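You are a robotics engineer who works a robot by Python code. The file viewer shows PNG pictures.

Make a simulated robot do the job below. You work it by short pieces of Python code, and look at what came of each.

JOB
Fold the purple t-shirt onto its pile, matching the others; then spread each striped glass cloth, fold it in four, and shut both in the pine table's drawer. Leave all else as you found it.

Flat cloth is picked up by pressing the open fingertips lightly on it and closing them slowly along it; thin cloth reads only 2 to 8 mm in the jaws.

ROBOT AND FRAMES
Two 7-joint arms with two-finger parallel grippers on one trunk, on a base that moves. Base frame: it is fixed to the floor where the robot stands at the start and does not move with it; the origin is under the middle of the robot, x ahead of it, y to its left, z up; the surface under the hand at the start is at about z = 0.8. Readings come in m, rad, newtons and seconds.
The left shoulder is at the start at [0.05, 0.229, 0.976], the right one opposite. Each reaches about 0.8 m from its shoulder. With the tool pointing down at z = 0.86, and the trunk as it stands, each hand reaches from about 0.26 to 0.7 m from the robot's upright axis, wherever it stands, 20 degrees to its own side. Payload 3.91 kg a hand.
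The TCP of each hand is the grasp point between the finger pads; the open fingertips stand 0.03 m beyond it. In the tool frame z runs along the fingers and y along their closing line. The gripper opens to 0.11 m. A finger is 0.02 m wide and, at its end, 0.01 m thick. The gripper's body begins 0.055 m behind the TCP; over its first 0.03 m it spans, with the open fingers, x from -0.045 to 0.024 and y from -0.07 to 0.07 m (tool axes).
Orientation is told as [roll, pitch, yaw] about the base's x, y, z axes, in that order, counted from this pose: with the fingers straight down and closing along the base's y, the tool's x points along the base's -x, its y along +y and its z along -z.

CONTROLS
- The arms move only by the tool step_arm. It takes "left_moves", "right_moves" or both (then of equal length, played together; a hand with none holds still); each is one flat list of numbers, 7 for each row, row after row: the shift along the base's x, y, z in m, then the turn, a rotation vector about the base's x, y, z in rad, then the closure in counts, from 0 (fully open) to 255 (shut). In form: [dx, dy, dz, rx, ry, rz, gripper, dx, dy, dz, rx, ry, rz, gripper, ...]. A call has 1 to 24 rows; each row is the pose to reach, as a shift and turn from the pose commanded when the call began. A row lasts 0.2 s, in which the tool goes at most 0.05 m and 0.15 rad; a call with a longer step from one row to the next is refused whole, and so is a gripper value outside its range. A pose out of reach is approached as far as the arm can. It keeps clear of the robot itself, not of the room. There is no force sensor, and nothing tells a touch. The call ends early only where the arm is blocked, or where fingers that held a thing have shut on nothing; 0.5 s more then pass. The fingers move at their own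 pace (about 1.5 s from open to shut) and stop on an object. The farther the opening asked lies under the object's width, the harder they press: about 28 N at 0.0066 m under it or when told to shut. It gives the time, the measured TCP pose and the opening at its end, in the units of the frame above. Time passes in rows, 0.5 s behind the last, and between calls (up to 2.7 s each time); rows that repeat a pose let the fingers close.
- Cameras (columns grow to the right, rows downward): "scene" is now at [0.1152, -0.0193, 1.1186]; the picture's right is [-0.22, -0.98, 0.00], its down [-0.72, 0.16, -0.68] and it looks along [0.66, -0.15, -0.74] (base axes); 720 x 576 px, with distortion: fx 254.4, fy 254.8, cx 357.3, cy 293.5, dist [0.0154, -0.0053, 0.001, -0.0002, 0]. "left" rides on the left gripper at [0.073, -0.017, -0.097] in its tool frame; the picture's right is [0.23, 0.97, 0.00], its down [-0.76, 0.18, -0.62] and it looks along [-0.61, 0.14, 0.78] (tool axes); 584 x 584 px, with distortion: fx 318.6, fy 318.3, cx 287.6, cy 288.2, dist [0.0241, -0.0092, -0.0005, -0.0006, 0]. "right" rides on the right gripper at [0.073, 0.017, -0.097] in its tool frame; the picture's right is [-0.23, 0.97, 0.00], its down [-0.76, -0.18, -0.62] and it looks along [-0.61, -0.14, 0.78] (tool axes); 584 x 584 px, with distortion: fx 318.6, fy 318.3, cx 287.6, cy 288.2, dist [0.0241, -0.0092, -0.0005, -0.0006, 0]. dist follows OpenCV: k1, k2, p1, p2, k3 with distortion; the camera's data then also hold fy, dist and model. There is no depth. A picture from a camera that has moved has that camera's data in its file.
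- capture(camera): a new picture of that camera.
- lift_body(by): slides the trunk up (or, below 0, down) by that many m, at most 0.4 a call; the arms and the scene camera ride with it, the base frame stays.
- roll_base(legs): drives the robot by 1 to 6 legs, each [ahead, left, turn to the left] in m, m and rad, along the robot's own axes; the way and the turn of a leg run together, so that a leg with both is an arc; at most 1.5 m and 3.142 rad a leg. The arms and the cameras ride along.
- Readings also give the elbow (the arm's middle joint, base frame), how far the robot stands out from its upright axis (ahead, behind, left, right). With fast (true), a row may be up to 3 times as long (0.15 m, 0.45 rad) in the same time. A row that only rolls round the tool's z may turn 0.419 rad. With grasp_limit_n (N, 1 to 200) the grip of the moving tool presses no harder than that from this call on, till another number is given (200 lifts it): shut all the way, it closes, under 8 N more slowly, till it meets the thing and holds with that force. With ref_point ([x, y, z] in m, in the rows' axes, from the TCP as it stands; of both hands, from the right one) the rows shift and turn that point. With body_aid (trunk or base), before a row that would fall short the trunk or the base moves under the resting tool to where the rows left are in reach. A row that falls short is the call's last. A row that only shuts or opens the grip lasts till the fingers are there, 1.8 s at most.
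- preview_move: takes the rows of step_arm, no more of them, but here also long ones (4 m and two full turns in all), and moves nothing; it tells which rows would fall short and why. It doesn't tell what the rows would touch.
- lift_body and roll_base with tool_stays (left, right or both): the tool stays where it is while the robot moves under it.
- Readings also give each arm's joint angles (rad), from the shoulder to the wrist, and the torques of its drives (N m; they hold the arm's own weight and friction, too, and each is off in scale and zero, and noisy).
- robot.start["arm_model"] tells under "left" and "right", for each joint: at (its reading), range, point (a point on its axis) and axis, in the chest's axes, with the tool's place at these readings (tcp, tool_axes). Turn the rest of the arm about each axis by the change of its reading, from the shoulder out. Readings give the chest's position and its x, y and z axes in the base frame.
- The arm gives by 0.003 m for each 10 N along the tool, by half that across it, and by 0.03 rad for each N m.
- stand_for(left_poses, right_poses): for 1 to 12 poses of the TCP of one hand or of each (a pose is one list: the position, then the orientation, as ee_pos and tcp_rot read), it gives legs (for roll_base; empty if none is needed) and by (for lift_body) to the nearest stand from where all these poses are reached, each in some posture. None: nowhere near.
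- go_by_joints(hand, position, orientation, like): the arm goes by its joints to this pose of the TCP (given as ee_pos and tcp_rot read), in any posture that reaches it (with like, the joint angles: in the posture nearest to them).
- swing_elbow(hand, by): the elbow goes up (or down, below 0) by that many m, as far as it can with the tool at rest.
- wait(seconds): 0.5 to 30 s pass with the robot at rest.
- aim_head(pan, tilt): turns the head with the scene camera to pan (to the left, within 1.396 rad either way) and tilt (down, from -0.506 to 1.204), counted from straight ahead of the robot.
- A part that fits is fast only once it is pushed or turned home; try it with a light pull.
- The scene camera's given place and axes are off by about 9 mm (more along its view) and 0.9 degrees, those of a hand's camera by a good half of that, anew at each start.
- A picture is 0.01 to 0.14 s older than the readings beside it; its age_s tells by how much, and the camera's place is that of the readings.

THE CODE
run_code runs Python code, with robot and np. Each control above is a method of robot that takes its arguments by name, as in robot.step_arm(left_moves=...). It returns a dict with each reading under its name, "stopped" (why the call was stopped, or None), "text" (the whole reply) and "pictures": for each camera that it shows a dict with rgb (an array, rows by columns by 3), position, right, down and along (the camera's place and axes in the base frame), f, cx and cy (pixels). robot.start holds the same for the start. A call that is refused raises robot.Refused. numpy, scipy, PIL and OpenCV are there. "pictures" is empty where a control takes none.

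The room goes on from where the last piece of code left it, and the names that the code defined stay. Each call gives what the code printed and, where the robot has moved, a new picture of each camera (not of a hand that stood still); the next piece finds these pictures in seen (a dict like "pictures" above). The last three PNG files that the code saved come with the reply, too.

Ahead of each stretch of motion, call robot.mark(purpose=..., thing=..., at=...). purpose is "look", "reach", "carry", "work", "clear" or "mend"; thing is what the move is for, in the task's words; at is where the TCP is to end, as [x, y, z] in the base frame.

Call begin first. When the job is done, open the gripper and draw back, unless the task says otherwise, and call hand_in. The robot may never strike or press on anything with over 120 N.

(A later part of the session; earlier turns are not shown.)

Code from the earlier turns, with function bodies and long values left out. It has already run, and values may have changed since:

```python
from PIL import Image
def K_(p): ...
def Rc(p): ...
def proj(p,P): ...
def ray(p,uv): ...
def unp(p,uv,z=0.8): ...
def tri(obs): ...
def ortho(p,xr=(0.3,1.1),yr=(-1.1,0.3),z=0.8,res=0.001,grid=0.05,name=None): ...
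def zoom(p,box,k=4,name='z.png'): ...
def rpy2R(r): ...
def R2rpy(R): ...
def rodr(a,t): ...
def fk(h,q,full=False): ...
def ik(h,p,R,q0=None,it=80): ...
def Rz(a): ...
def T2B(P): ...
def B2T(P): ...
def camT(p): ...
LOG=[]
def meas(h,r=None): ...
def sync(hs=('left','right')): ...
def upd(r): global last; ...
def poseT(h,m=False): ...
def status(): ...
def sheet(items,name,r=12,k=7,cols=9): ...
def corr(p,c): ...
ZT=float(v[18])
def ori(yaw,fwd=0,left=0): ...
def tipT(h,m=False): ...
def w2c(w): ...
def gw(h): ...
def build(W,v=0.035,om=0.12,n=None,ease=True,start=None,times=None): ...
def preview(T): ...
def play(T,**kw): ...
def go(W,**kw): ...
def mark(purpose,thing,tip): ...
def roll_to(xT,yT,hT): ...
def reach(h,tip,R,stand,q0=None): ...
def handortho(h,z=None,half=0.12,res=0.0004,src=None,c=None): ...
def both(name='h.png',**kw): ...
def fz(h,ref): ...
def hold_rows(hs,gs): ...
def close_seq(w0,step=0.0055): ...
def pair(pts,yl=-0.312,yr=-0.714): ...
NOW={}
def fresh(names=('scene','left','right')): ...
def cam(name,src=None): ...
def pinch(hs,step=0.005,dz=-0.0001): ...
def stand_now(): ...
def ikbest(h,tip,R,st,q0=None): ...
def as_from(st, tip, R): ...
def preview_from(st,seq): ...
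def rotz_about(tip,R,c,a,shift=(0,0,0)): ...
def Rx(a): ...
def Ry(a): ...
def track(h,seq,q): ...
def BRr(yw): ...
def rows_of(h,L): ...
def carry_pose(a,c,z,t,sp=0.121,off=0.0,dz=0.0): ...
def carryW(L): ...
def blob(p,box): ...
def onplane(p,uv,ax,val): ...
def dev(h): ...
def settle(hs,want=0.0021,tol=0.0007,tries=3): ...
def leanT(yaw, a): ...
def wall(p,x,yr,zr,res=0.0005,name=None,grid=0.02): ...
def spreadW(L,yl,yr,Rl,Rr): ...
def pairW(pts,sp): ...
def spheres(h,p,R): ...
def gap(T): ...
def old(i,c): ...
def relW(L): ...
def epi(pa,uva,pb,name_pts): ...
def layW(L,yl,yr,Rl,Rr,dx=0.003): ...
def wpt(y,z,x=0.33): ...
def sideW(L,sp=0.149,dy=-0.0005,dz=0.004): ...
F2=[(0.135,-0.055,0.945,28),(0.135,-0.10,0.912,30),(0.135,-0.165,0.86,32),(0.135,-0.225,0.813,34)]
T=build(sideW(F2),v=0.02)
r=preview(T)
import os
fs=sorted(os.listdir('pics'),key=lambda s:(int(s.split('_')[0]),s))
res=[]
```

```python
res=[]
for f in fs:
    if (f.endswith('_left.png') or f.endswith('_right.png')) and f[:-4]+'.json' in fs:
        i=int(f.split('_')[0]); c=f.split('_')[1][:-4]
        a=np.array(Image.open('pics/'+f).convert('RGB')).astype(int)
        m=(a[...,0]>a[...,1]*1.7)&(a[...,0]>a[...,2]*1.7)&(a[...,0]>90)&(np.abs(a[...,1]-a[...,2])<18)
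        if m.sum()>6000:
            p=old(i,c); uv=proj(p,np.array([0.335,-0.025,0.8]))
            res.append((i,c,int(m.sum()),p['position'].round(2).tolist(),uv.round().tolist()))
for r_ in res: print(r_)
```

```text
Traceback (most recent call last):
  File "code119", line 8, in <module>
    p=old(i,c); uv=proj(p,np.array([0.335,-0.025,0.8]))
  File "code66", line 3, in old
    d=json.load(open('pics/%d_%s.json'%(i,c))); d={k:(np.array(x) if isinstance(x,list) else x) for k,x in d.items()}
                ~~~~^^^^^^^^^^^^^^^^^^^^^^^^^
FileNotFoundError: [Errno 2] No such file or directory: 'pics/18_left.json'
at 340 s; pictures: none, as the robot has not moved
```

```python
res=[]
for f in fs:
    if (f.endswith('_left.png') or f.endswith('_right.png')) and int(f.split('_')[0])>=100 and f[:-4]+'.json' in fs:
        i=int(f.split('_')[0]); c=f.split('_')[1][:-4]
        a=np.array(Image.open('pics/'+f).convert('RGB')).astype(int)
        m=(a[...,0]>a[...,1]*1.7)&(a[...,0]>a[...,2]*1.7)&(a[...,0]>90)&(np.abs(a[...,1]-a[...,2])<18)
        if m.sum()>6000:
            p=old(i,c); uv=proj(p,np.array([0.335,-0.025,0.8]))
            res.append((i,c,int(m.sum()),p['position'].round(2).tolist(),uv.round().tolist()))
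for r_ in res: print(r_)
```

```text
(164, 'left', 19167, [0.32, -0.29, 1.32], [74.0, 146.0])
(166, 'left', 19894, [0.32, -0.29, 1.32], [74.0, 146.0])
(186, 'left', 8700, [0.28, -0.38, 1.12], [285.0, 344.0])
(232, 'left', 22830, [0.22, -0.11, 1.12], [242.0, 178.0])
(233, 'right', 22100, [0.17, -0.16, 1.1], [332.0, -62.0])
(234, 'left', 23076, [0.22, -0.11, 1.12], [242.0, 178.0])
(234, 'right', 22200, [0.17, -0.16, 1.1], [332.0, -62.0])
(240, 'left', 9513, [0.22, -0.35, 1.35], [202.0, 266.0])
(242, 'left', 9443, [0.22, -0.35, 1.35], [202.0, 266.0])
(277, 'left', 13383, [0.35, -0.28, 1.38], [99.0, 197.0])
(279, 'left', 13190, [0.35, -0.28, 1.38], [99.0, 197.0])
(283, 'left', 11212, [0.32, -0.22, 1.36], [36.0, -66.0])
(285, 'left', 10927, [0.32, -0.22, 1.36], [36.0, -66.0])
(289, 'left', 20737, [0.36, -0.23, 0.97], [-10000.0, -10000.0])
(291, 'left', 20626, [0.36, -0.23, 0.97], [-10000.0, -10000.0])
(293, 'left', 20521, [0.36, -0.23, 0.97], [-10000.0, -10000.0])
(304, 'left', 11373, [0.41, -0.24, 0.96], [-10000.0, -10000.0])
(306, 'left', 11185, [0.41, -0.24, 0.96], [-10000.0, -10000.0])
(311, 'left', 13523, [0.43, -0.25, 1.07], [-10000.0, -10000.0])
(313, 'left', 13640, [0.43, -0.25, 1.07], [-10000.0, -10000.0])
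(315, 'left', 13596, [0.43, -0.25, 1.07], [-10000.0, -10000.0])
(321, 'left', 41754, [0.42, -0.23, 1.05], [-245.0, 83.0])
(323, 'left', 42613, [0.42, -0.23, 1.05], [-245.0, 83.0])
(327, 'left', 33034, [0.4, -0.28, 0.96], [-107.0, 276.0])
(329, 'left', 32468, [0.4, -0.28, 0.96], [-107.0, 276.0])
(333, 'left', 34235, [0.4, -0.27, 0.93], [-142.0, 299.0])
(335, 'left', 33476, [0.4, -0.27, 0.93], [-142.0, 299.0])
(338, 'left', 30745, [0.4, -0.28, 0.95], [-132.0, 280.0])
(340, 'left', 30874, [0.4, -0.28, 0.95], [-132.0, 280.0])
(344, 'left', 28357, [0.39, -0.29, 0.93], [-181.0, 292.0])
(346, 'left', 28720, [0.39, -0.29, 0.93], [-181.0, 292.0])
(348, 'left', 28140, [0.39, -0.29, 0.93], [-181.0, 292.0])
(352, 'left', 10075, [0.42, -0.31, 1.37], [45.0, 336.0])
(354, 'left', 9709, [0.42, -0.31, 1.37], [45.0, 336.0])
(362, 'left', 9701, [0.42, -0.31, 1.37], [45.0, 336.0])
(365, 'left', 9184, [0.42, -0.31, 1.37], [45.0, 336.0])
(386, 'left', 9908, [0.29, -0.34, 1.13], [307.0, 329.0])
(388, 'left', 10020, [0.29, -0.34, 1.13], [307.0, 329.0])
(390, 'left', 10120, [0.29, -0.34, 1.13], [306.0, 329.0])
at 340 s; pictures: none, as the robot has not moved
```

```python
kw=dict(xr=(0.27,0.60),yr=(-0.28,0.03),z=0.803,res=0.0005,grid=0.02)
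a=ortho(old(232,'left'),**kw); b=ortho(old(164,'left'),**kw)
Image.fromarray(np.hstack([a,b])).save('o.png')
p=old(232,'left'); zoom(p,(100,0,500,300),3,'z.png')
p=old(321,'left'); zoom(p,(0,0,320,320),3,'z2.png')
```

```text
at 340 s; pictures: o.png, z.png, z2.png
```

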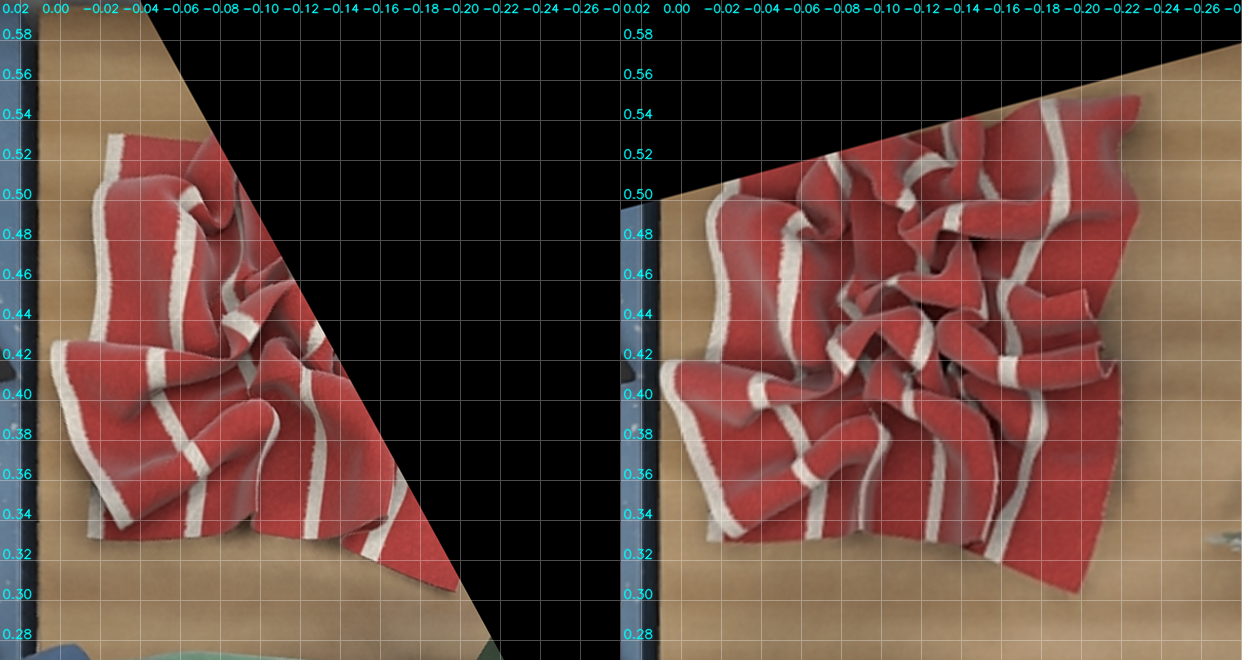

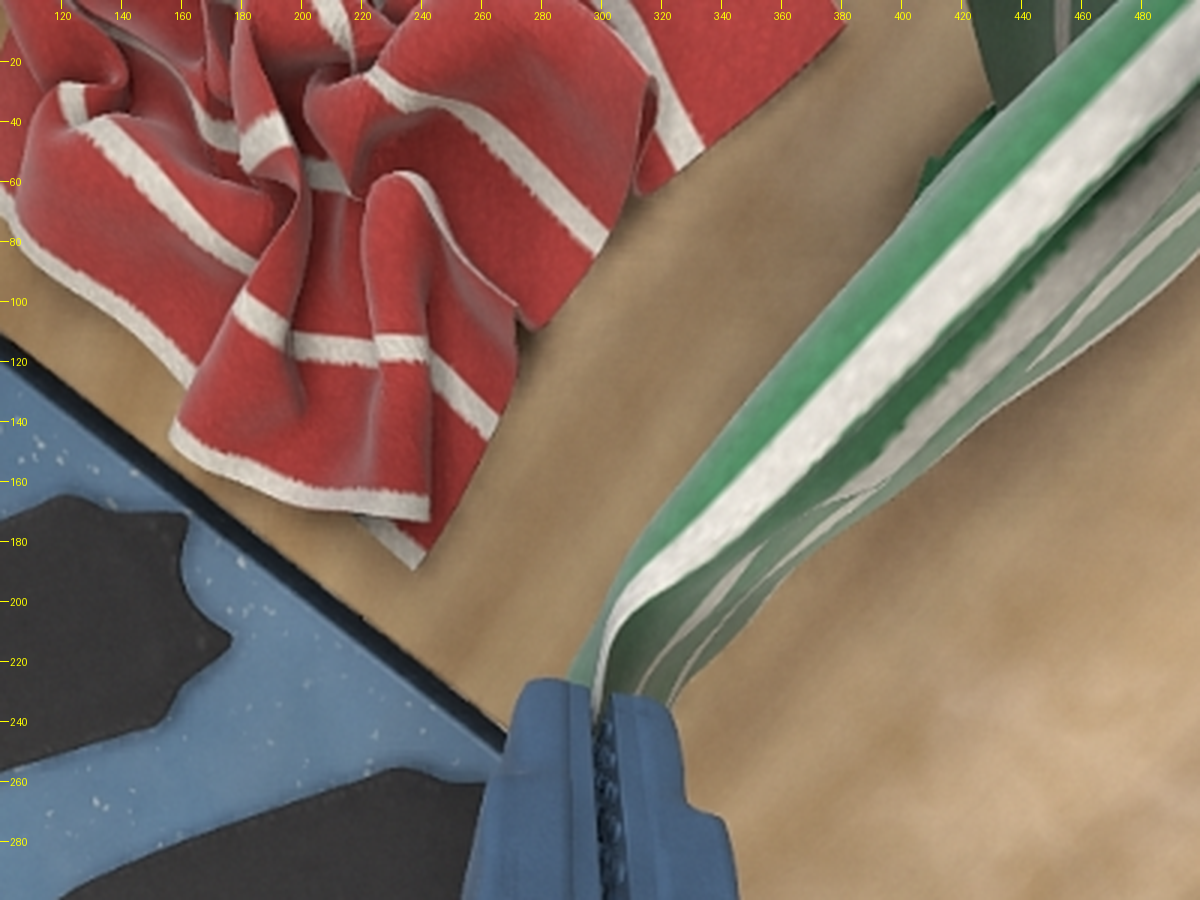

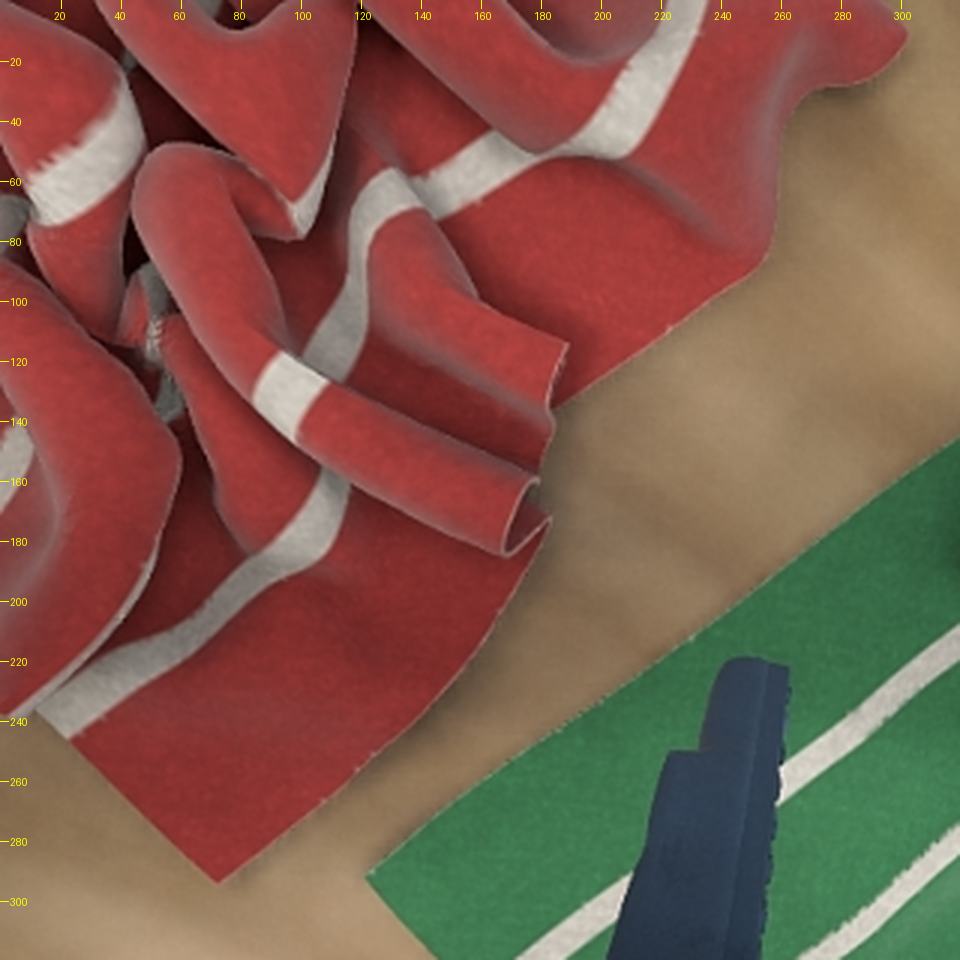

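```python
so=np.array([l['stands out'] for l in LOG if 'stands out' in l]); print(so.min(0), so[-1], robot.start.get('stands out'))
print(sorted(set(tuple(np.round(B2T(l['chest position'])[:2],2)) for l in LOG if 'chest position' in l)))
st=stand_now(); print(st)
for stx in (st,(-0.245,-0.33,0,st[3]),(-0.245,-0.30,0,st[3]),(-0.261,-0.33,0.2,st[3]),(-0.261,-0.33,0.3,st[3])):
    o=[]
    for yaw,a in ((20,0),(20,-8),(20,-14),(20,-20),(-160,0),(-160,8),(-160,14),(-160,20)):
        q,e=reach('right',(0.322,-0.178,0.80),leanT(yaw,a),stx,np.array([1.5,0.1,-1.9,0.8,-1.5,1.1,-2.2 if yaw>0 else 0.9])); o.append('%d/%d:%.3f q7 %.1f'%(yaw,a,e,q[6]))
    print(np.round(stx,2),o)
print(leanT(20,-14)[:,2],leanT(-160,14)[:,2])
Image.fromarray(np.hstack([old(354,'left')['rgb'],old(412,'right')['rgb']])).save('z.png')
```

```text
[0.37 0.3  0.3  0.3 ] [0.57 0.3  0.3  0.34] [0.51, 0.3, 0.35, 0.56]
[(np.float64(-0.29), np.float64(-0.56)), (np.float64(-0.26), np.float64(-0.33)), (np.float64(-0.25), np.float64(-0.43)), (np.float64(-0.24), np.float64(-0.65)), (np.float64(-0.24), np.float64(-0.63)), (np.float64(-0.24), np.float64(-0.55)), (np.float64(-0.24), np.float64(-0.54)), (np.float64(-0.24), np.float64(-0.43))]
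(np.float64(-0.259180523403992), np.float64(-0.3281747648556068), np.float64(-0.003160275889615871), np.float64(1.1685))
[-0.26 -0.33 -0.    1.17] ['20/0:0.060 q7 -2.7', '20/-8:0.038 q7 -2.6', '20/-14:0.023 q7 -2.6', '20/-20:0.004 q7 -2.5', '-160/0:0.060 q7 0.5', '-160/8:0.038 q7 0.5', '-160/14:0.023 q7 0.6', '-160/20:0.004 q7 0.7']
[-0.24 -0.33  0.    1.17] ['20/0:0.053 q7 -2.6', '20/-8:0.031 q7 -2.6', '20/-14:0.012 q7 -2.5', '20/-20:0.000 q7 -2.4', '-160/0:0.053 q7 0.5', '-160/8:0.031 q7 0.6', '-160/14:0.012 q7 0.6', '-160/20:0.000 q7 0.8']
[-0.24 -0.3   0.    1.17] ['20/0:0.034 q7 -2.7', '20/-8:0.009 q7 -2.6', '20/-14:0.000 q7 -2.5', '20/-20:0.000 q7 -2.3', '-160/0:0.034 q7 0.5', '-160/8:0.009 q7 0.5', '-160/14:0.000 q7 0.7', '-160/20:0.000 q7 0.8']
[-0.26 -0.33  0.2   1.17] ['20/0:0.029 q7 -2.7', '20/-8:0.000 q7 -2.5', '20/-14:0.000 q7 -2.3', '20/-20:0.000 q7 -2.2', '-160/0:0.029 q7 0.5', '-160/8:0.000 q7 0.6', '-160/14:0.000 q7 0.8', '-160/20:0.000 q7 1.0']
[-0.26 -0.33  0.3   1.17] ['20/0:0.000 q7 -2.6', '20/-8:0.000 q7 -2.4', '20/-14:0.000 q7 -2.2', '20/-20:0.000 q7 -2.0', '-160/0:0.000 q7 0.5', '-160/8:0.000 q7 0.8', '-160/14:0.000 q7 0.9', '-160/20:0.000 q7 1.1']
[ 0.22733222  0.08274216 -0.97029573] [ 0.22733222  0.08274216 -0.97029573]
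at 340 s; pictures: z.png
```

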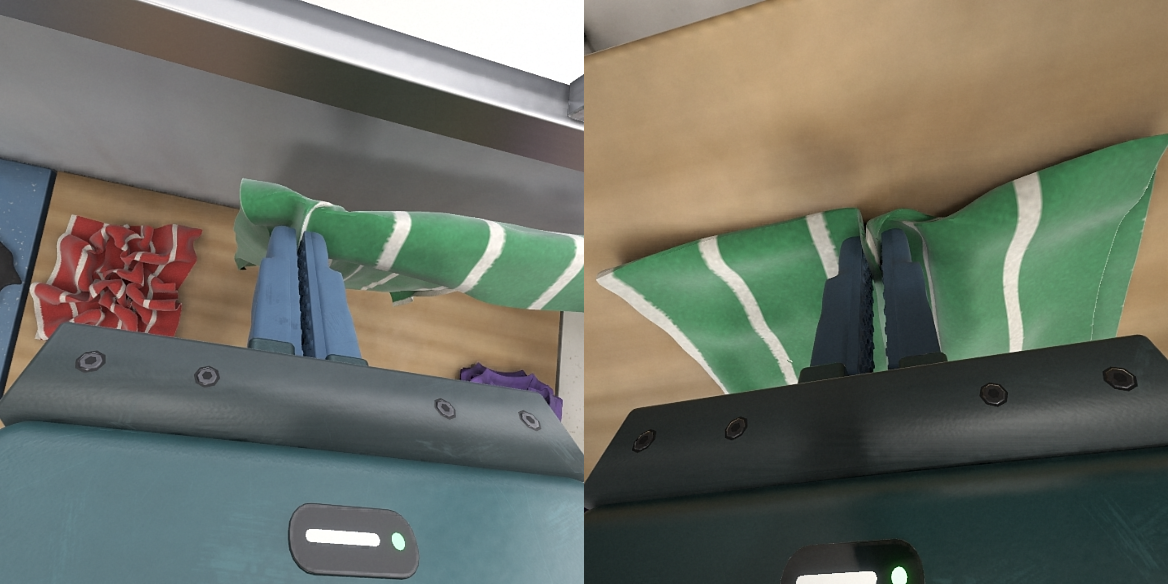

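```python
c=[]
for f in fs:
    if (f.endswith('_left.png') or f.endswith('_right.png')) and int(f.split('_')[0])>=100 and f[:-4]+'.json' in fs:
        i=int(f.split('_')[0]); h=f.split('_')[1][:-4]; p=old(i,h)
        if p['position'][0]<0.13:
            uv=proj(p,np.array([-0.10,-0.12,0.2])); uv2=proj(p,np.array([-0.10,-0.54,0.2]))
            if (0<uv[0]<584 and 0<uv[1]<330) or (0<uv2[0]<584 and 0<uv2[1]<330): c.append((i,h)); print(i,h,p['position'].round(2),uv.round(),uv2.round())
seenp=[];sel=[]
for i,h in c:
    q=tuple(old(i,h)['position'].round(2))
    if q not in seenp: seenp.append(q); sel.append((i,h))
print(sel)
ims=[old(i,h)['rgb'] for i,h in sel][:9]
while len(ims)%3: ims.append(ims[0]*0)
Image.fromarray(np.vstack([np.hstack(ims[k:k+3]) for k in range(0,len(ims),3)])).save('z.png')
```

```text
143 right [ 0.08 -0.55  1.1 ] [  68. -157.] [171. 114.]
144 right [ 0.08 -0.55  1.1 ] [  68. -157.] [171. 114.]
146 right [ 0.08 -0.55  1.1 ] [  68. -157.] [171. 114.]
149 left [ 0.13 -0.01  0.96] [313. 168.] [473. 206.]
150 right [-0.02 -0.17  0.96] [307. -39.] [85. 35.]
151 left [ 0.13 -0.01  0.96] [313. 168.] [473. 206.]
151 right [-0.02 -0.17  0.96] [307. -39.] [85. 35.]
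155 left [ 0.13 -0.01  0.93] [313. 172.] [478. 212.]
156 right [ 0.04 -0.14  0.94] [236.  20.] [158. 213.]
157 left [ 0.13 -0.01  0.93] [313. 172.] [478. 212.]
157 right [ 0.04 -0.14  0.94] [236.  20.] [158. 213.]
160 right [ 0.07 -0.17  1.05] [236. -30.] [163. 164.]
174 right [ 0.04 -0.48  0.93] [-10000. -10000.] [206.  14.]
175 right [ 0.04 -0.48  0.93] [-10000. -10000.] [206.  14.]
190 left [ 0.05 -0.32  0.94] [486. 222.] [682. -74.]
191 right [ 0.05 -0.46  0.93] [-10000. -10000.] [ 49. 163.]
192 left [ 0.05 -0.32  0.94] [486. 222.] [682. -74.]
192 right [ 0.05 -0.46  0.93] [-10000. -10000.] [ 49. 163.]
195 left [ 0.05 -0.32  0.94] [486. 222.] [682. -74.]
195 right [ 0.05 -0.46  0.93] [-10000. -10000.] [ 49. 163.]
241 right [ 0.09 -0.6   1.27] [22. 39.] [ 75. 215.]
242 right [ 0.09 -0.6   1.27] [22. 39.] [ 75. 215.]
371 left [ 0.13 -0.31  0.94] [172. 137.] [358. 181.]
373 left [ 0.13 -0.31  0.94] [172. 137.] [358. 181.]
395 left [ 0.05 -0.34  0.94] [473. 224.] [660. -64.]
396 right [ 0.05 -0.47  0.94] [-10000. -10000.] [ 56. 152.]
397 left [ 0.05 -0.34  0.94] [473. 224.] [660. -64.]
397 right [ 0.05 -0.47  0.94] [-10000. -10000.] [ 56. 152.]
400 left [ 0.05 -0.34  0.94] [473. 224.] [660. -64.]
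400 right [ 0.05 -0.47  0.94] [-10000. -10000.] [ 56. 152.]
422 right [-0.01 -0.09  1.09] [65. 39.] [-191.  109.]
423 right [-0.01 -0.09  1.09] [65. 39.] [-191.  109.]
428 right [-0.02 -0.28  0.93] [113.  13.] [-212.   92.]
429 right [-0.02 -0.28  0.93] [113.  13.] [-212.   92.]
[(143, 'right'), (149, 'left'), (150, 'right'), (155, 'left'), (156, 'right'), (160, 'right'), (174, 'right'), (190, 'left'), (191, 'right'), (241, 'right'), (371, 'left'), (395, 'left'), (396, 'right'), (422, 'right'), (428, 'right')]
at 340 s; pictures: z.png
```

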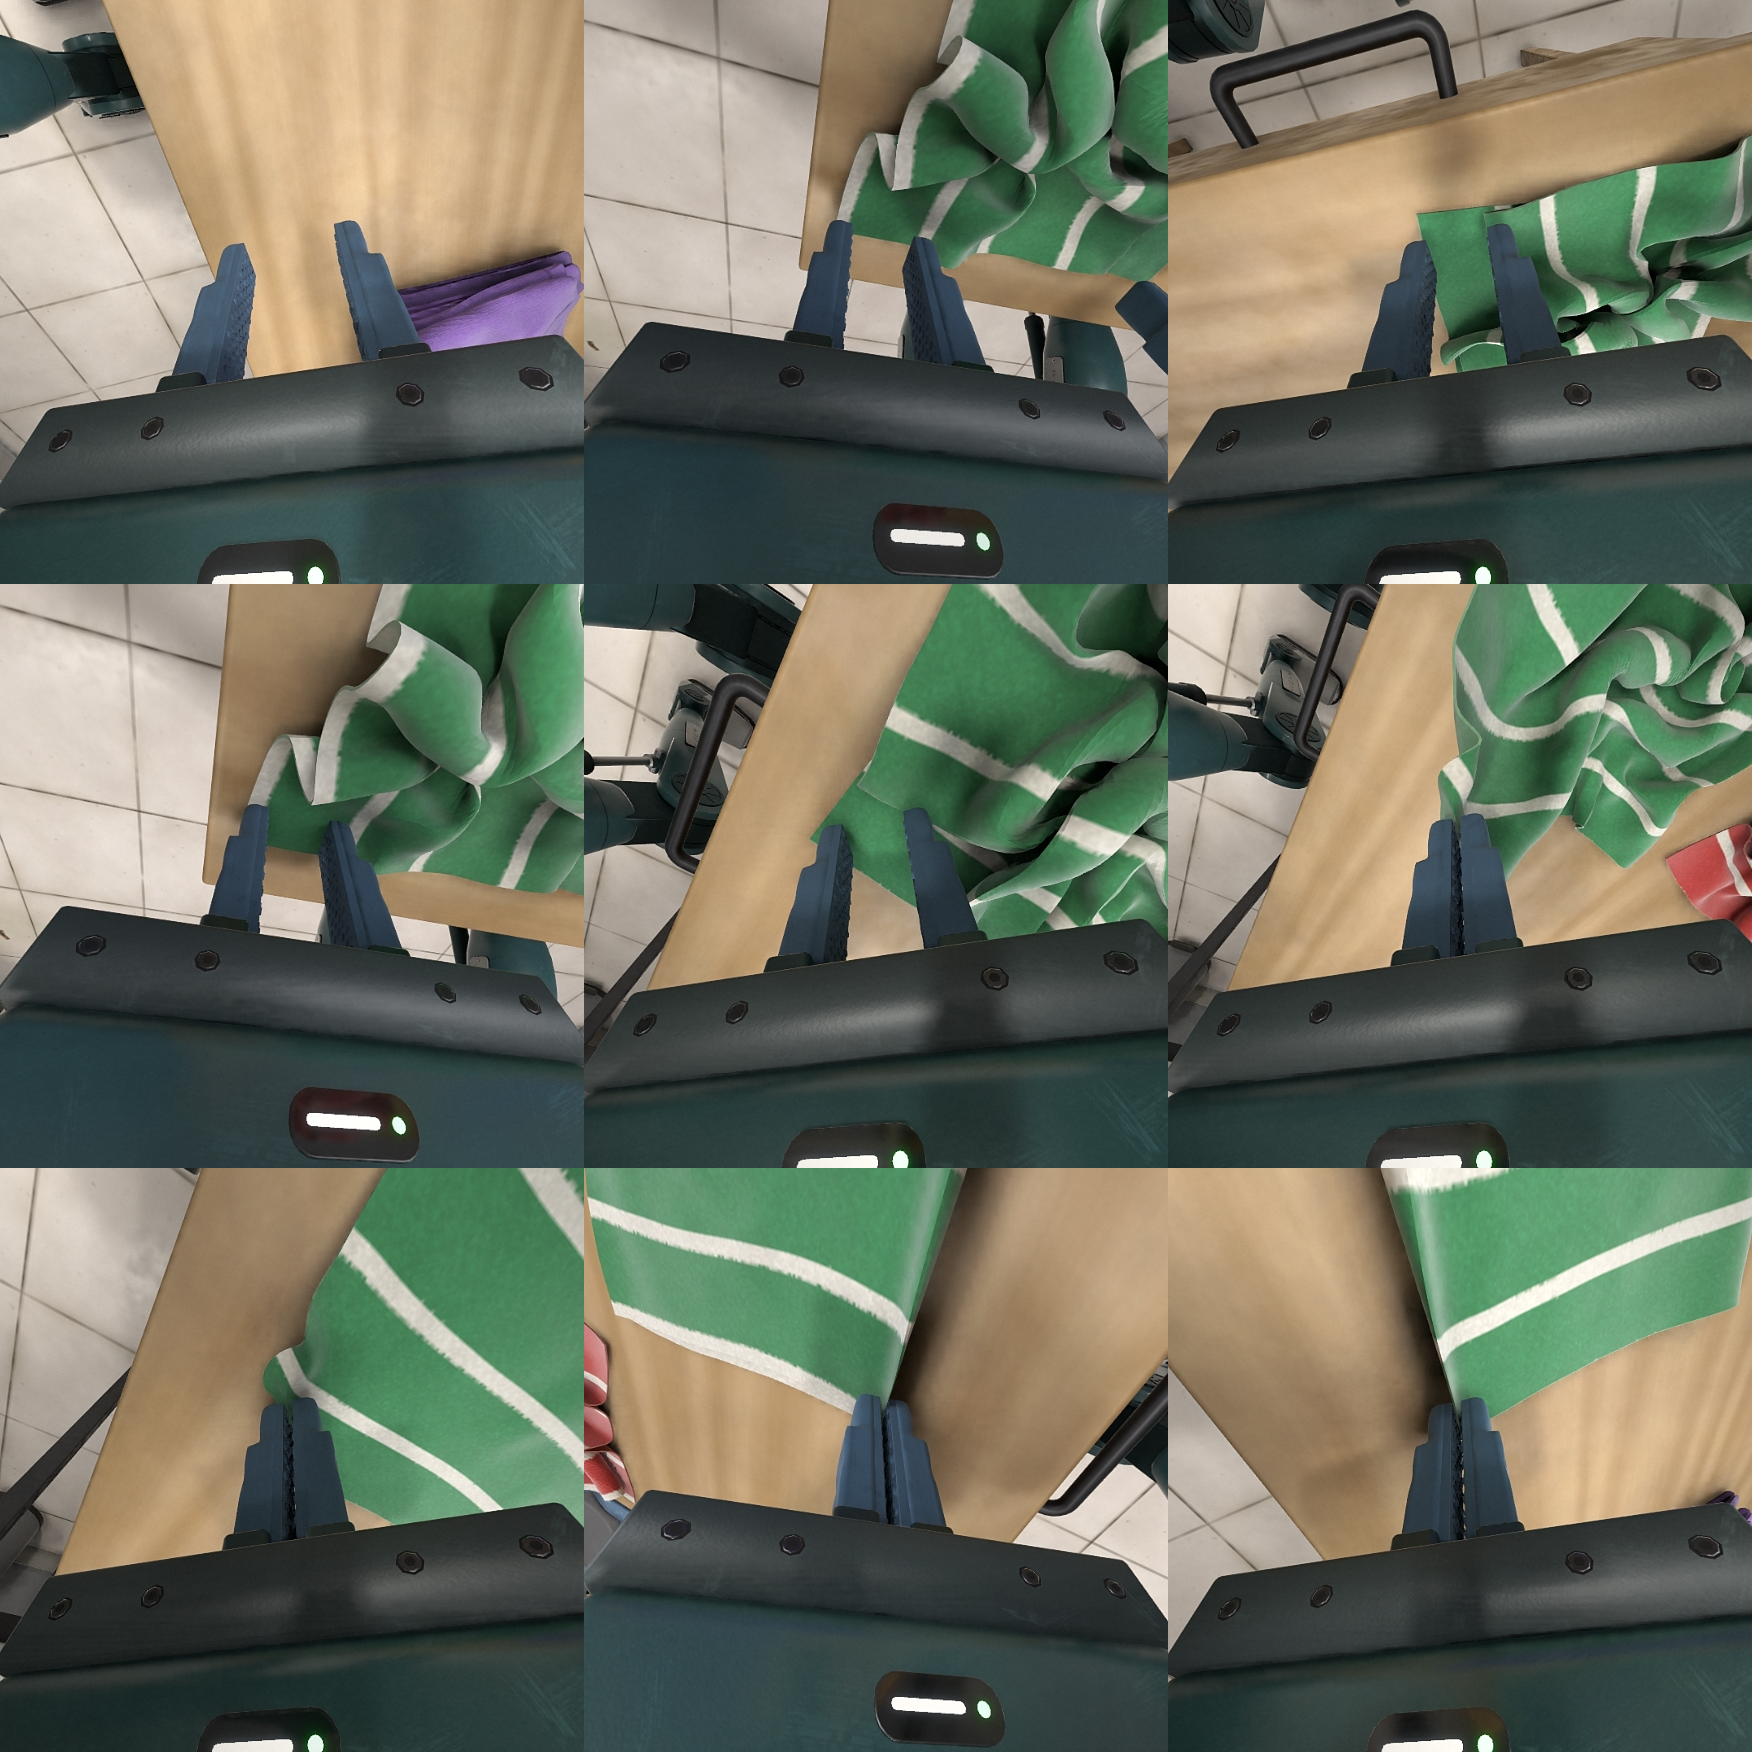

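```python
print(tri([(old(150,'right'),(357,55)),(old(428,'right'),(178,100))]), unp(old(150,'right'),(357,55),0.0), unp(old(428,'right'),(178,100),0.0))
mark('clear','green striped glass cloth',(0.22,-0.275,0.90))
W={'left':[((0.2095,-0.229,0.815),None,0.022),((0.2095,-0.25,0.84),ori(180,0,30),0.03),((0.235,-0.272,0.895),ori(180,0,14),0.044)],
   'right':[((0.0605,-0.2295,0.819),None,0.022),((0.0605,-0.251,0.844),ori(0,0,30),0.03),((0.075,-0.31,0.895),ori(-6,0,14),0.042)]}
T=build(W,v=0.03,times=[3,1.5,0]); r=preview(T); print(gap(T).min())
if 'every row' in r['text']:
    play(T); status(); fresh()
    ortho(cam('scene'),xr=(-0.02,0.40),yr=(-0.40,0.02),z=ZT+.008,res=.0005,name='o.png')
```

```text
(array([ 0.05361531, -0.02826865,  0.051549  ]), [0.0031724214652564466, 0.0031724214652564626]) [ 0.06103646 -0.01981612  0.        ] [ 0.05426975 -0.01389914  0.        ]
preview 9 every row is in reach
0.045
left T pos [ 0.2346 -0.279   0.9234] rpy [-2.410e-01 -2.000e-03 -3.139e+00] d(mm) [-0.4  0.2 -0.7] w 0.0424 q [ 1.64  0.17 -1.88  1.35 -1.53  1.52  1.17] elb [ 0.1  -0.07  1.19]
right T pos [ 0.0754 -0.3169  0.9251] rpy [ 0.241  0.028 -0.101] d(mm) [0.4 0.4 1. ] w 0.0408 q [ 1.81  0.31 -2.01  2.05 -1.55  0.9  -1.35] elb [ 0.08 -0.64  1.23]
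base T [-0.261 -0.33 ] -0.003 chest z 1.1697 t 342.1
at 342 s; pictures: scene, right, left, o.png
```

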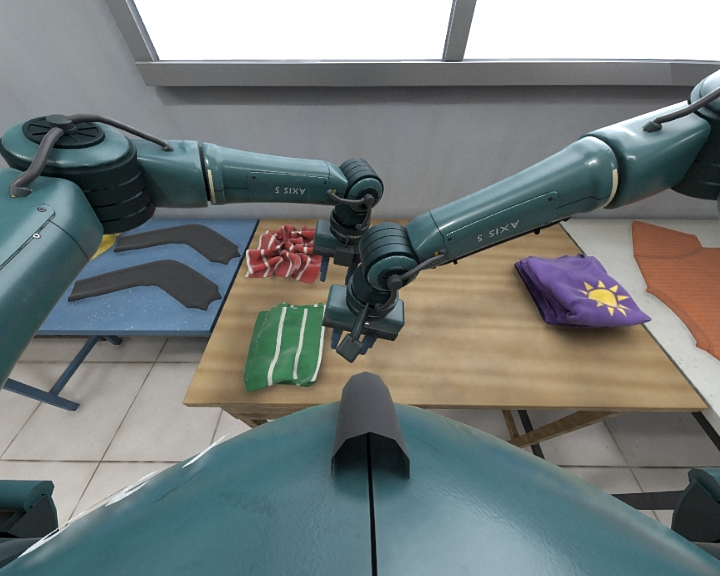

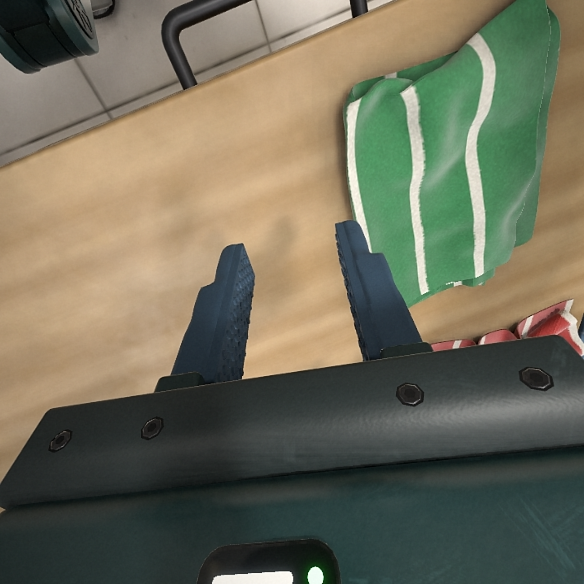

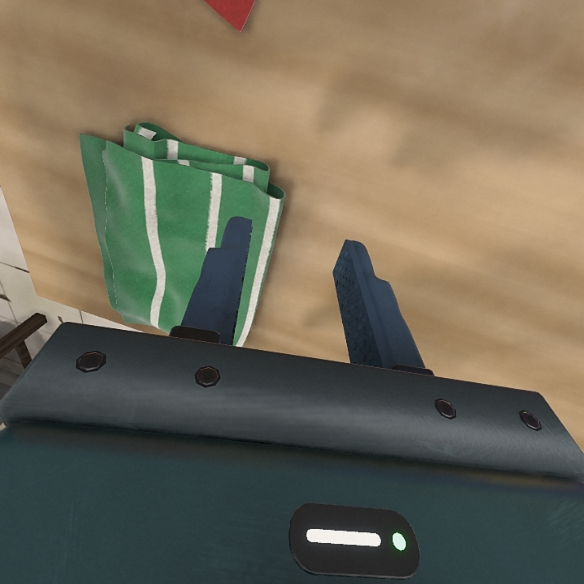

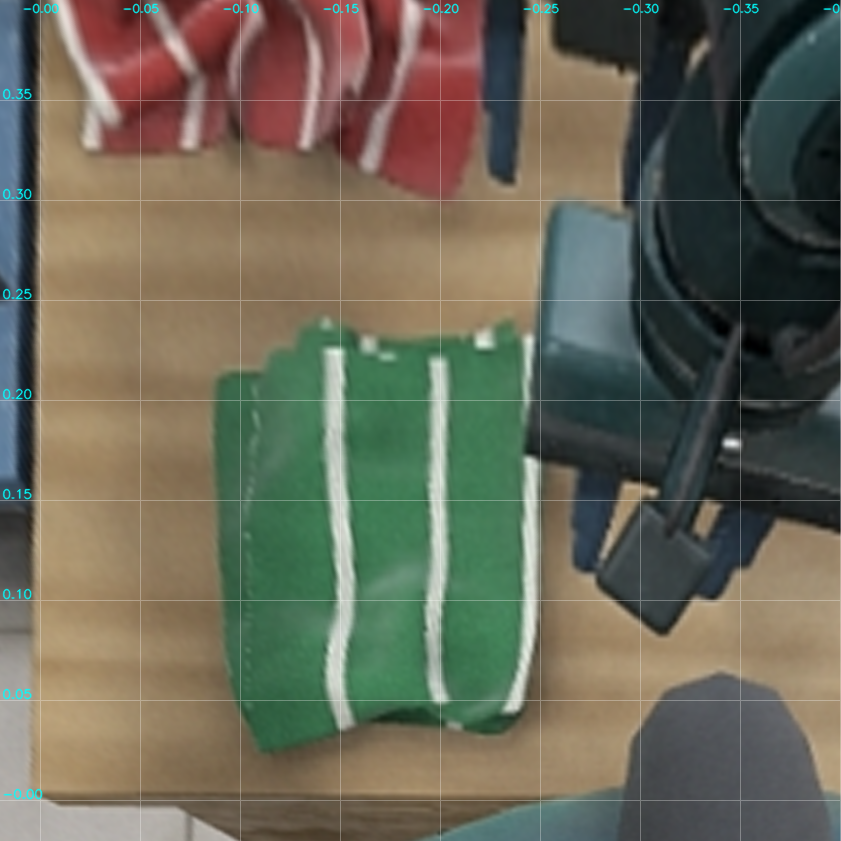

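```python
st=(-0.245,-0.28,0.2,1.168)
r=preview_from(st,{'left':[((0.315,-0.015,0.86),ori(180)),((0.339,-0.056,0.80),ori(180))],'right':[((0.322,-0.178,0.80),ori(-20)),((0.31,-0.25,0.83),ori(-15))]})
if 'every row' in r['text']:
    mark('reach','red striped glass cloth',(0.322,-0.178,0.80))
    upd(robot.roll_base(legs=[roll_to(-0.245,-0.28,0.2)])); sync(); status()
    W={'left':[((0.285,-0.05,0.895),ori(184,0,4),0.044),((0.305,-0.012,0.865),ori(180),0.044)],
       'right':[((0.21,-0.205,0.89),ori(-10,0,4),0.042),((0.314,-0.181,0.835),ori(-20),0.042)]}
    T=build(W,v=0.035); r=preview(T); print(gap(T))
    if 'every row' in r['text'] and gap(T).min()>0.005:
        play(T); status(); fresh(); both(z=0.801,half=0.09,res=0.0003)
```

```text
preview 2 every row is in reach
left T pos [ 0.2284 -0.132   0.9234] rpy [-2.410e-01 -1.000e-03 -2.935e+00] d(mm) [0. 0. 0.] w 0.0424 q [ 1.64  0.17 -1.88  1.35 -1.53  1.52  1.17] elb [0.05 0.05 1.19]
right T pos [ 0.0796 -0.2011  0.9245] rpy [0.241 0.028 0.105] d(mm) [0. 0. 0.] w 0.0408 q [ 1.81  0.31 -2.02  2.05 -1.56  0.9  -1.35] elb [ 0.15 -0.51  1.23]
base T [-0.24  -0.281] 0.202 chest z 1.1698 t 343.6
preview 9 every row is in reach
[0.059 0.044 0.031 0.023 0.02  0.022 0.026 0.032 0.036]
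left T pos [ 0.3045 -0.0114  0.8949] rpy [-3.000e-03  4.000e-03 -3.141e+00] d(mm) [-0.5  0.6 -0.1] w 0.0424 q [ 1.52  0.34 -1.79  1.   -1.48  1.34  0.45] elb [0.03 0.1  1.15]
right T pos [ 0.3132 -0.1803  0.8647] rpy [ 0.     0.007 -0.347] d(mm) [-0.8  0.7 -0.3] w 0.0408 q [ 1.54 -0.01 -2.02  0.85 -1.28  1.22 -1.78] elb [ 0.15 -0.41  1.15]
base T [-0.24  -0.281] 0.204 chest z 1.1696 t 345.8
at 346 s; pictures: scene, right, left, h.png
```

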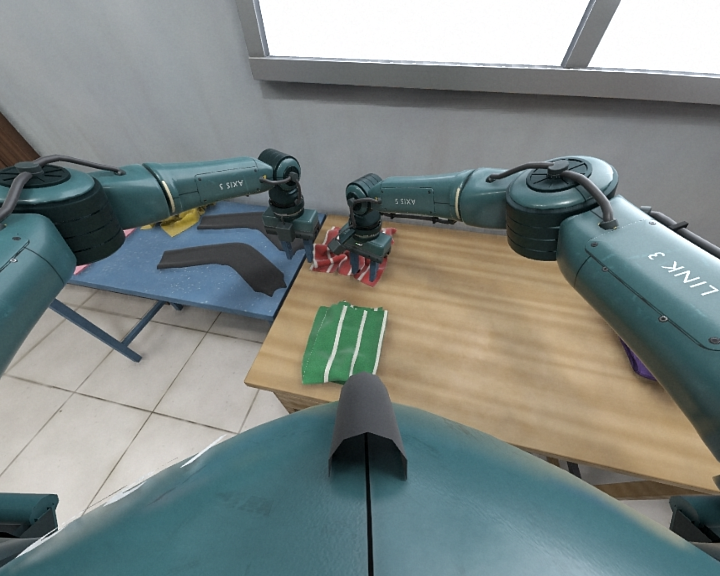

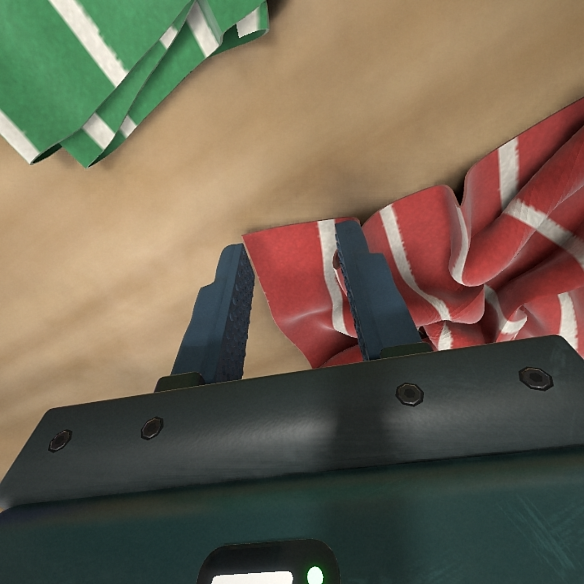

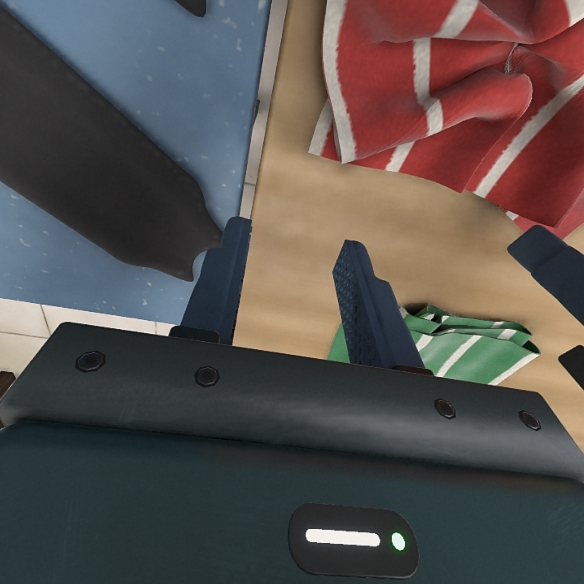

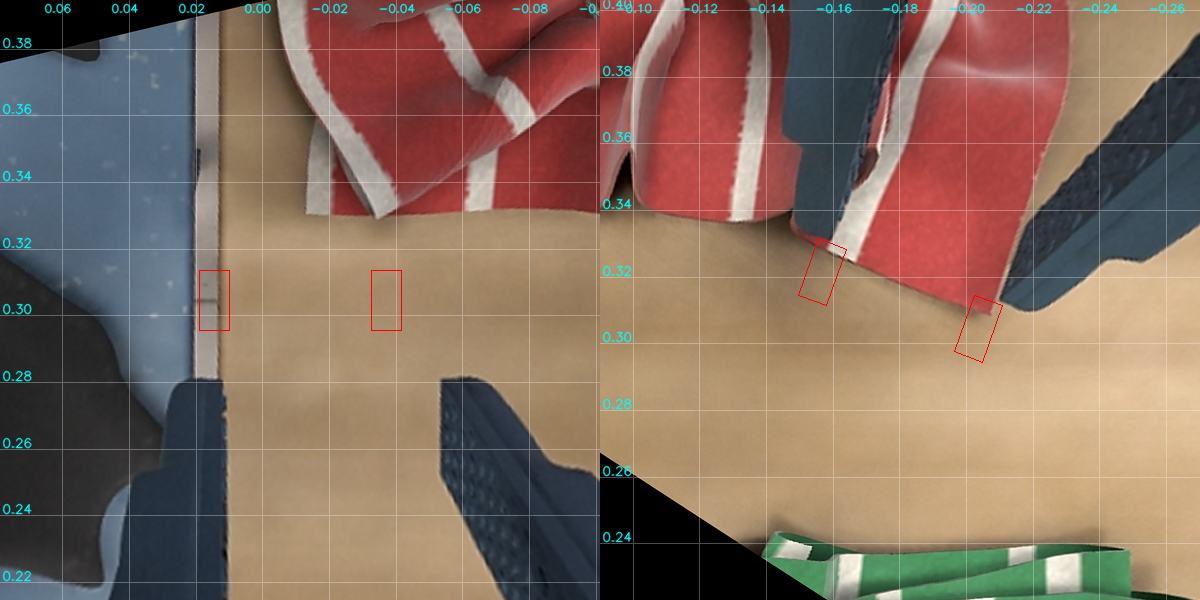

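```python
W={'right':[((0.319,-0.183,0.812),ori(-23),0.044),((0.3288,-0.1865,0.808),ori(-23),0.044),((0.3288,-0.1865,0.8010),ori(-23),0.044)]}
T=build(W,v=0.012); r=preview(T)
if 'every row' in r['text']:
    play(T); settle(['right'],want=0.003,tol=0.001)
    pinch(['right'],step=0.004); status(); fresh()
```

```text
preview 5 every row is in reach
dev {'right': np.float64(3.6)}
left T pos [ 0.3041 -0.0116  0.8954] rpy [-3.000e-03  4.000e-03 -3.141e+00] d(mm) [-0.9  0.4  0.4] w 0.0424 q [ 1.52  0.34 -1.79  1.   -1.48  1.34  0.46] elb [0.03 0.1  1.15]
right T pos [ 0.3296 -0.1849  0.8344] rpy [ 0.007 -0.009 -0.398] d(mm) [0.8 1.6 4.2] w 0.004 q [ 1.46 -0.06 -2.03  0.69 -1.29  1.19 -1.82] elb [ 0.14 -0.4   1.13]
base T [-0.24  -0.281] 0.204 chest z 1.1696 t 355.4
at 355 s; pictures: scene, right
```

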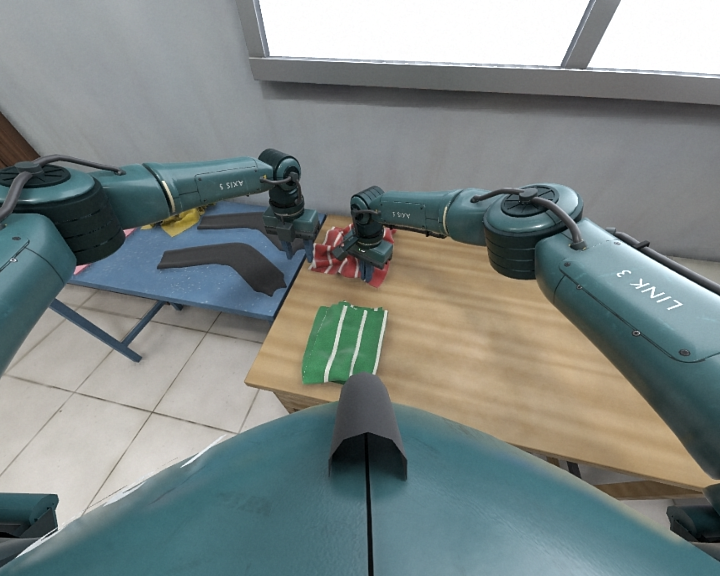

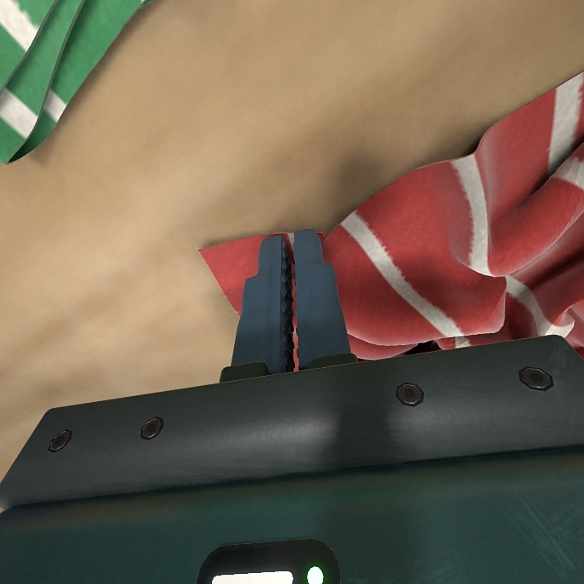

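```python
a=handortho('right',z=0.802,half=0.07,res=0.00025)
mark('work','red striped glass cloth',(0.32,-0.235,0.84))
go({'right':[((0.3288,-0.19,0.82),None,None),((0.32,-0.235,0.84),ori(-15),None)]},v=0.015); status(); fresh()
b=handortho('right',z=0.835,half=0.07,res=0.00025)
n=min(len(a),len(b)); Image.fromarray(np.hstack([a[:n],b[:n]])).save('h.png')
zoom(NOW['scene'],(290,200,420,310),8,'z.png')
```

```text
left T pos [ 0.3044 -0.0116  0.8949] rpy [-3.000e-03  4.000e-03 -3.141e+00] d(mm) [-0.6  0.4 -0.1] w 0.0424 q [ 1.52  0.34 -1.79  1.   -1.48  1.34  0.46] elb [0.03 0.1  1.15]
right T pos [ 0.3198 -0.235   0.8705] rpy [ 0.004 -0.002 -0.265] d(mm) [-0.2  0.   0.5] w 0.0016 q [ 1.6   0.16 -2.05  1.05 -1.29  1.17 -1.85] elb [ 0.16 -0.46  1.17]
base T [-0.24  -0.281] 0.204 chest z 1.1698 t 357.3
at 357 s; pictures: scene, right, h.png, z.png
```

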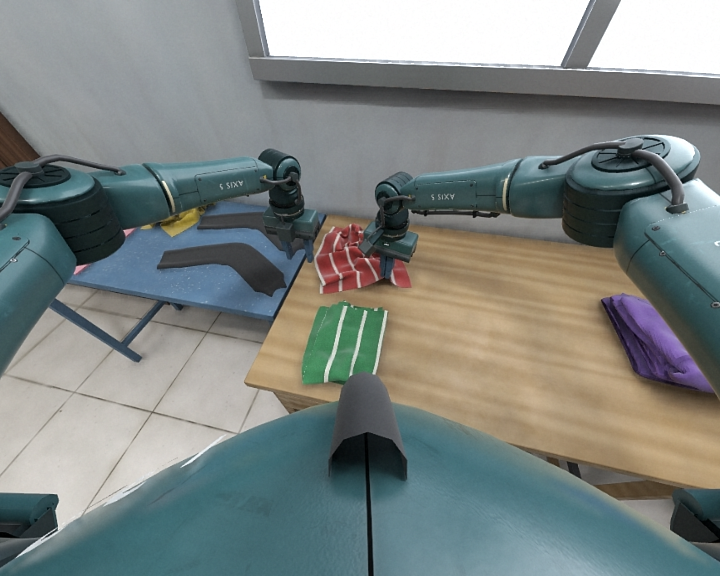

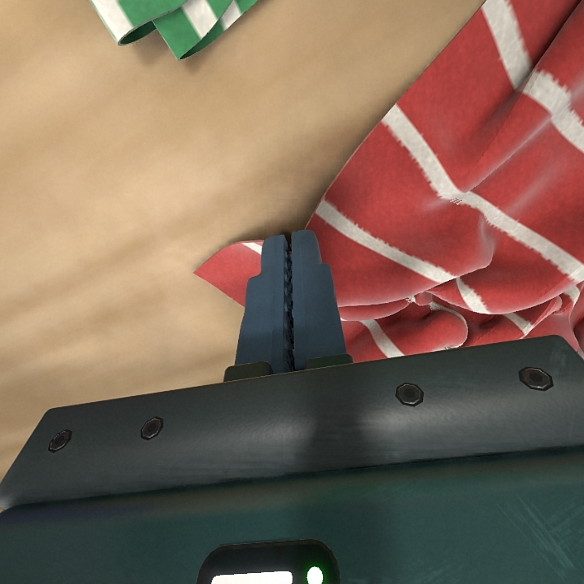

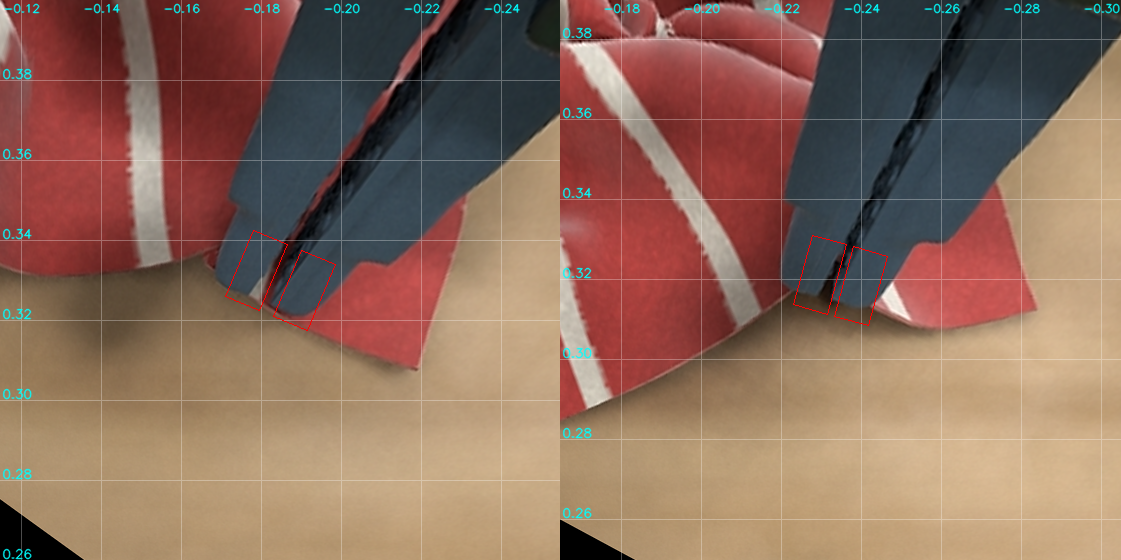

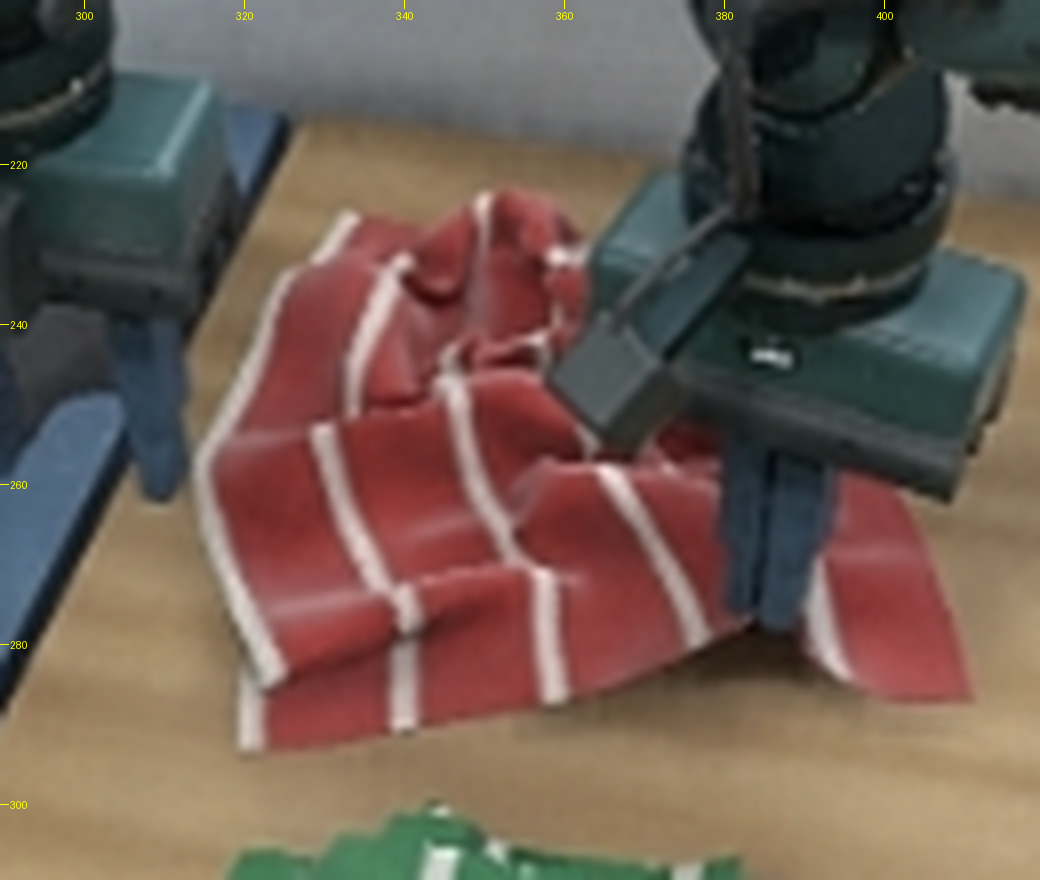

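```python
mark('mend','red striped glass cloth',(0.30,-0.285,0.80))
W={'right':[((0.314,-0.236,0.812),ori(-8),None),((0.313,-0.236,0.8055),ori(-8),None),((0.311,-0.244,0.8040),None,0.018),((0.308,-0.262,0.8032),None,0.054),((0.308,-0.262,0.806),None,0.054),((0.30,-0.275,0.84),None,0.048)]}
T=build(W,v=0.02,times=[0,1,3,6,1,2]); r=preview(T)
if 'every row' in r['text']:
    play(T); status(); fresh(); both(z=0.802,half=0.11,res=0.00036)
    zoom(NOW['scene'],(290,200,440,320),7,'z.png')
```

```text
preview 16 every row is in reach
left T pos [ 0.3044 -0.0115  0.8949] rpy [-3.000e-03  4.000e-03 -3.141e+00] d(mm) [-0.6  0.5 -0.1] w 0.0424 q [ 1.52  0.34 -1.79  1.   -1.48  1.34  0.46] elb [0.03 0.1  1.15]
right T pos [ 0.2994 -0.2748  0.8706] rpy [ 0.005 -0.004 -0.136] d(mm) [-0.6  0.2  0.6] w 0.0484 q [ 1.65  0.32 -2.07  1.29 -1.36  1.13 -1.89] elb [ 0.16 -0.51  1.18]
base T [-0.24  -0.281] 0.204 chest z 1.1698 t 361.0
at 361 s; pictures: scene, right, h.png, z.png
```

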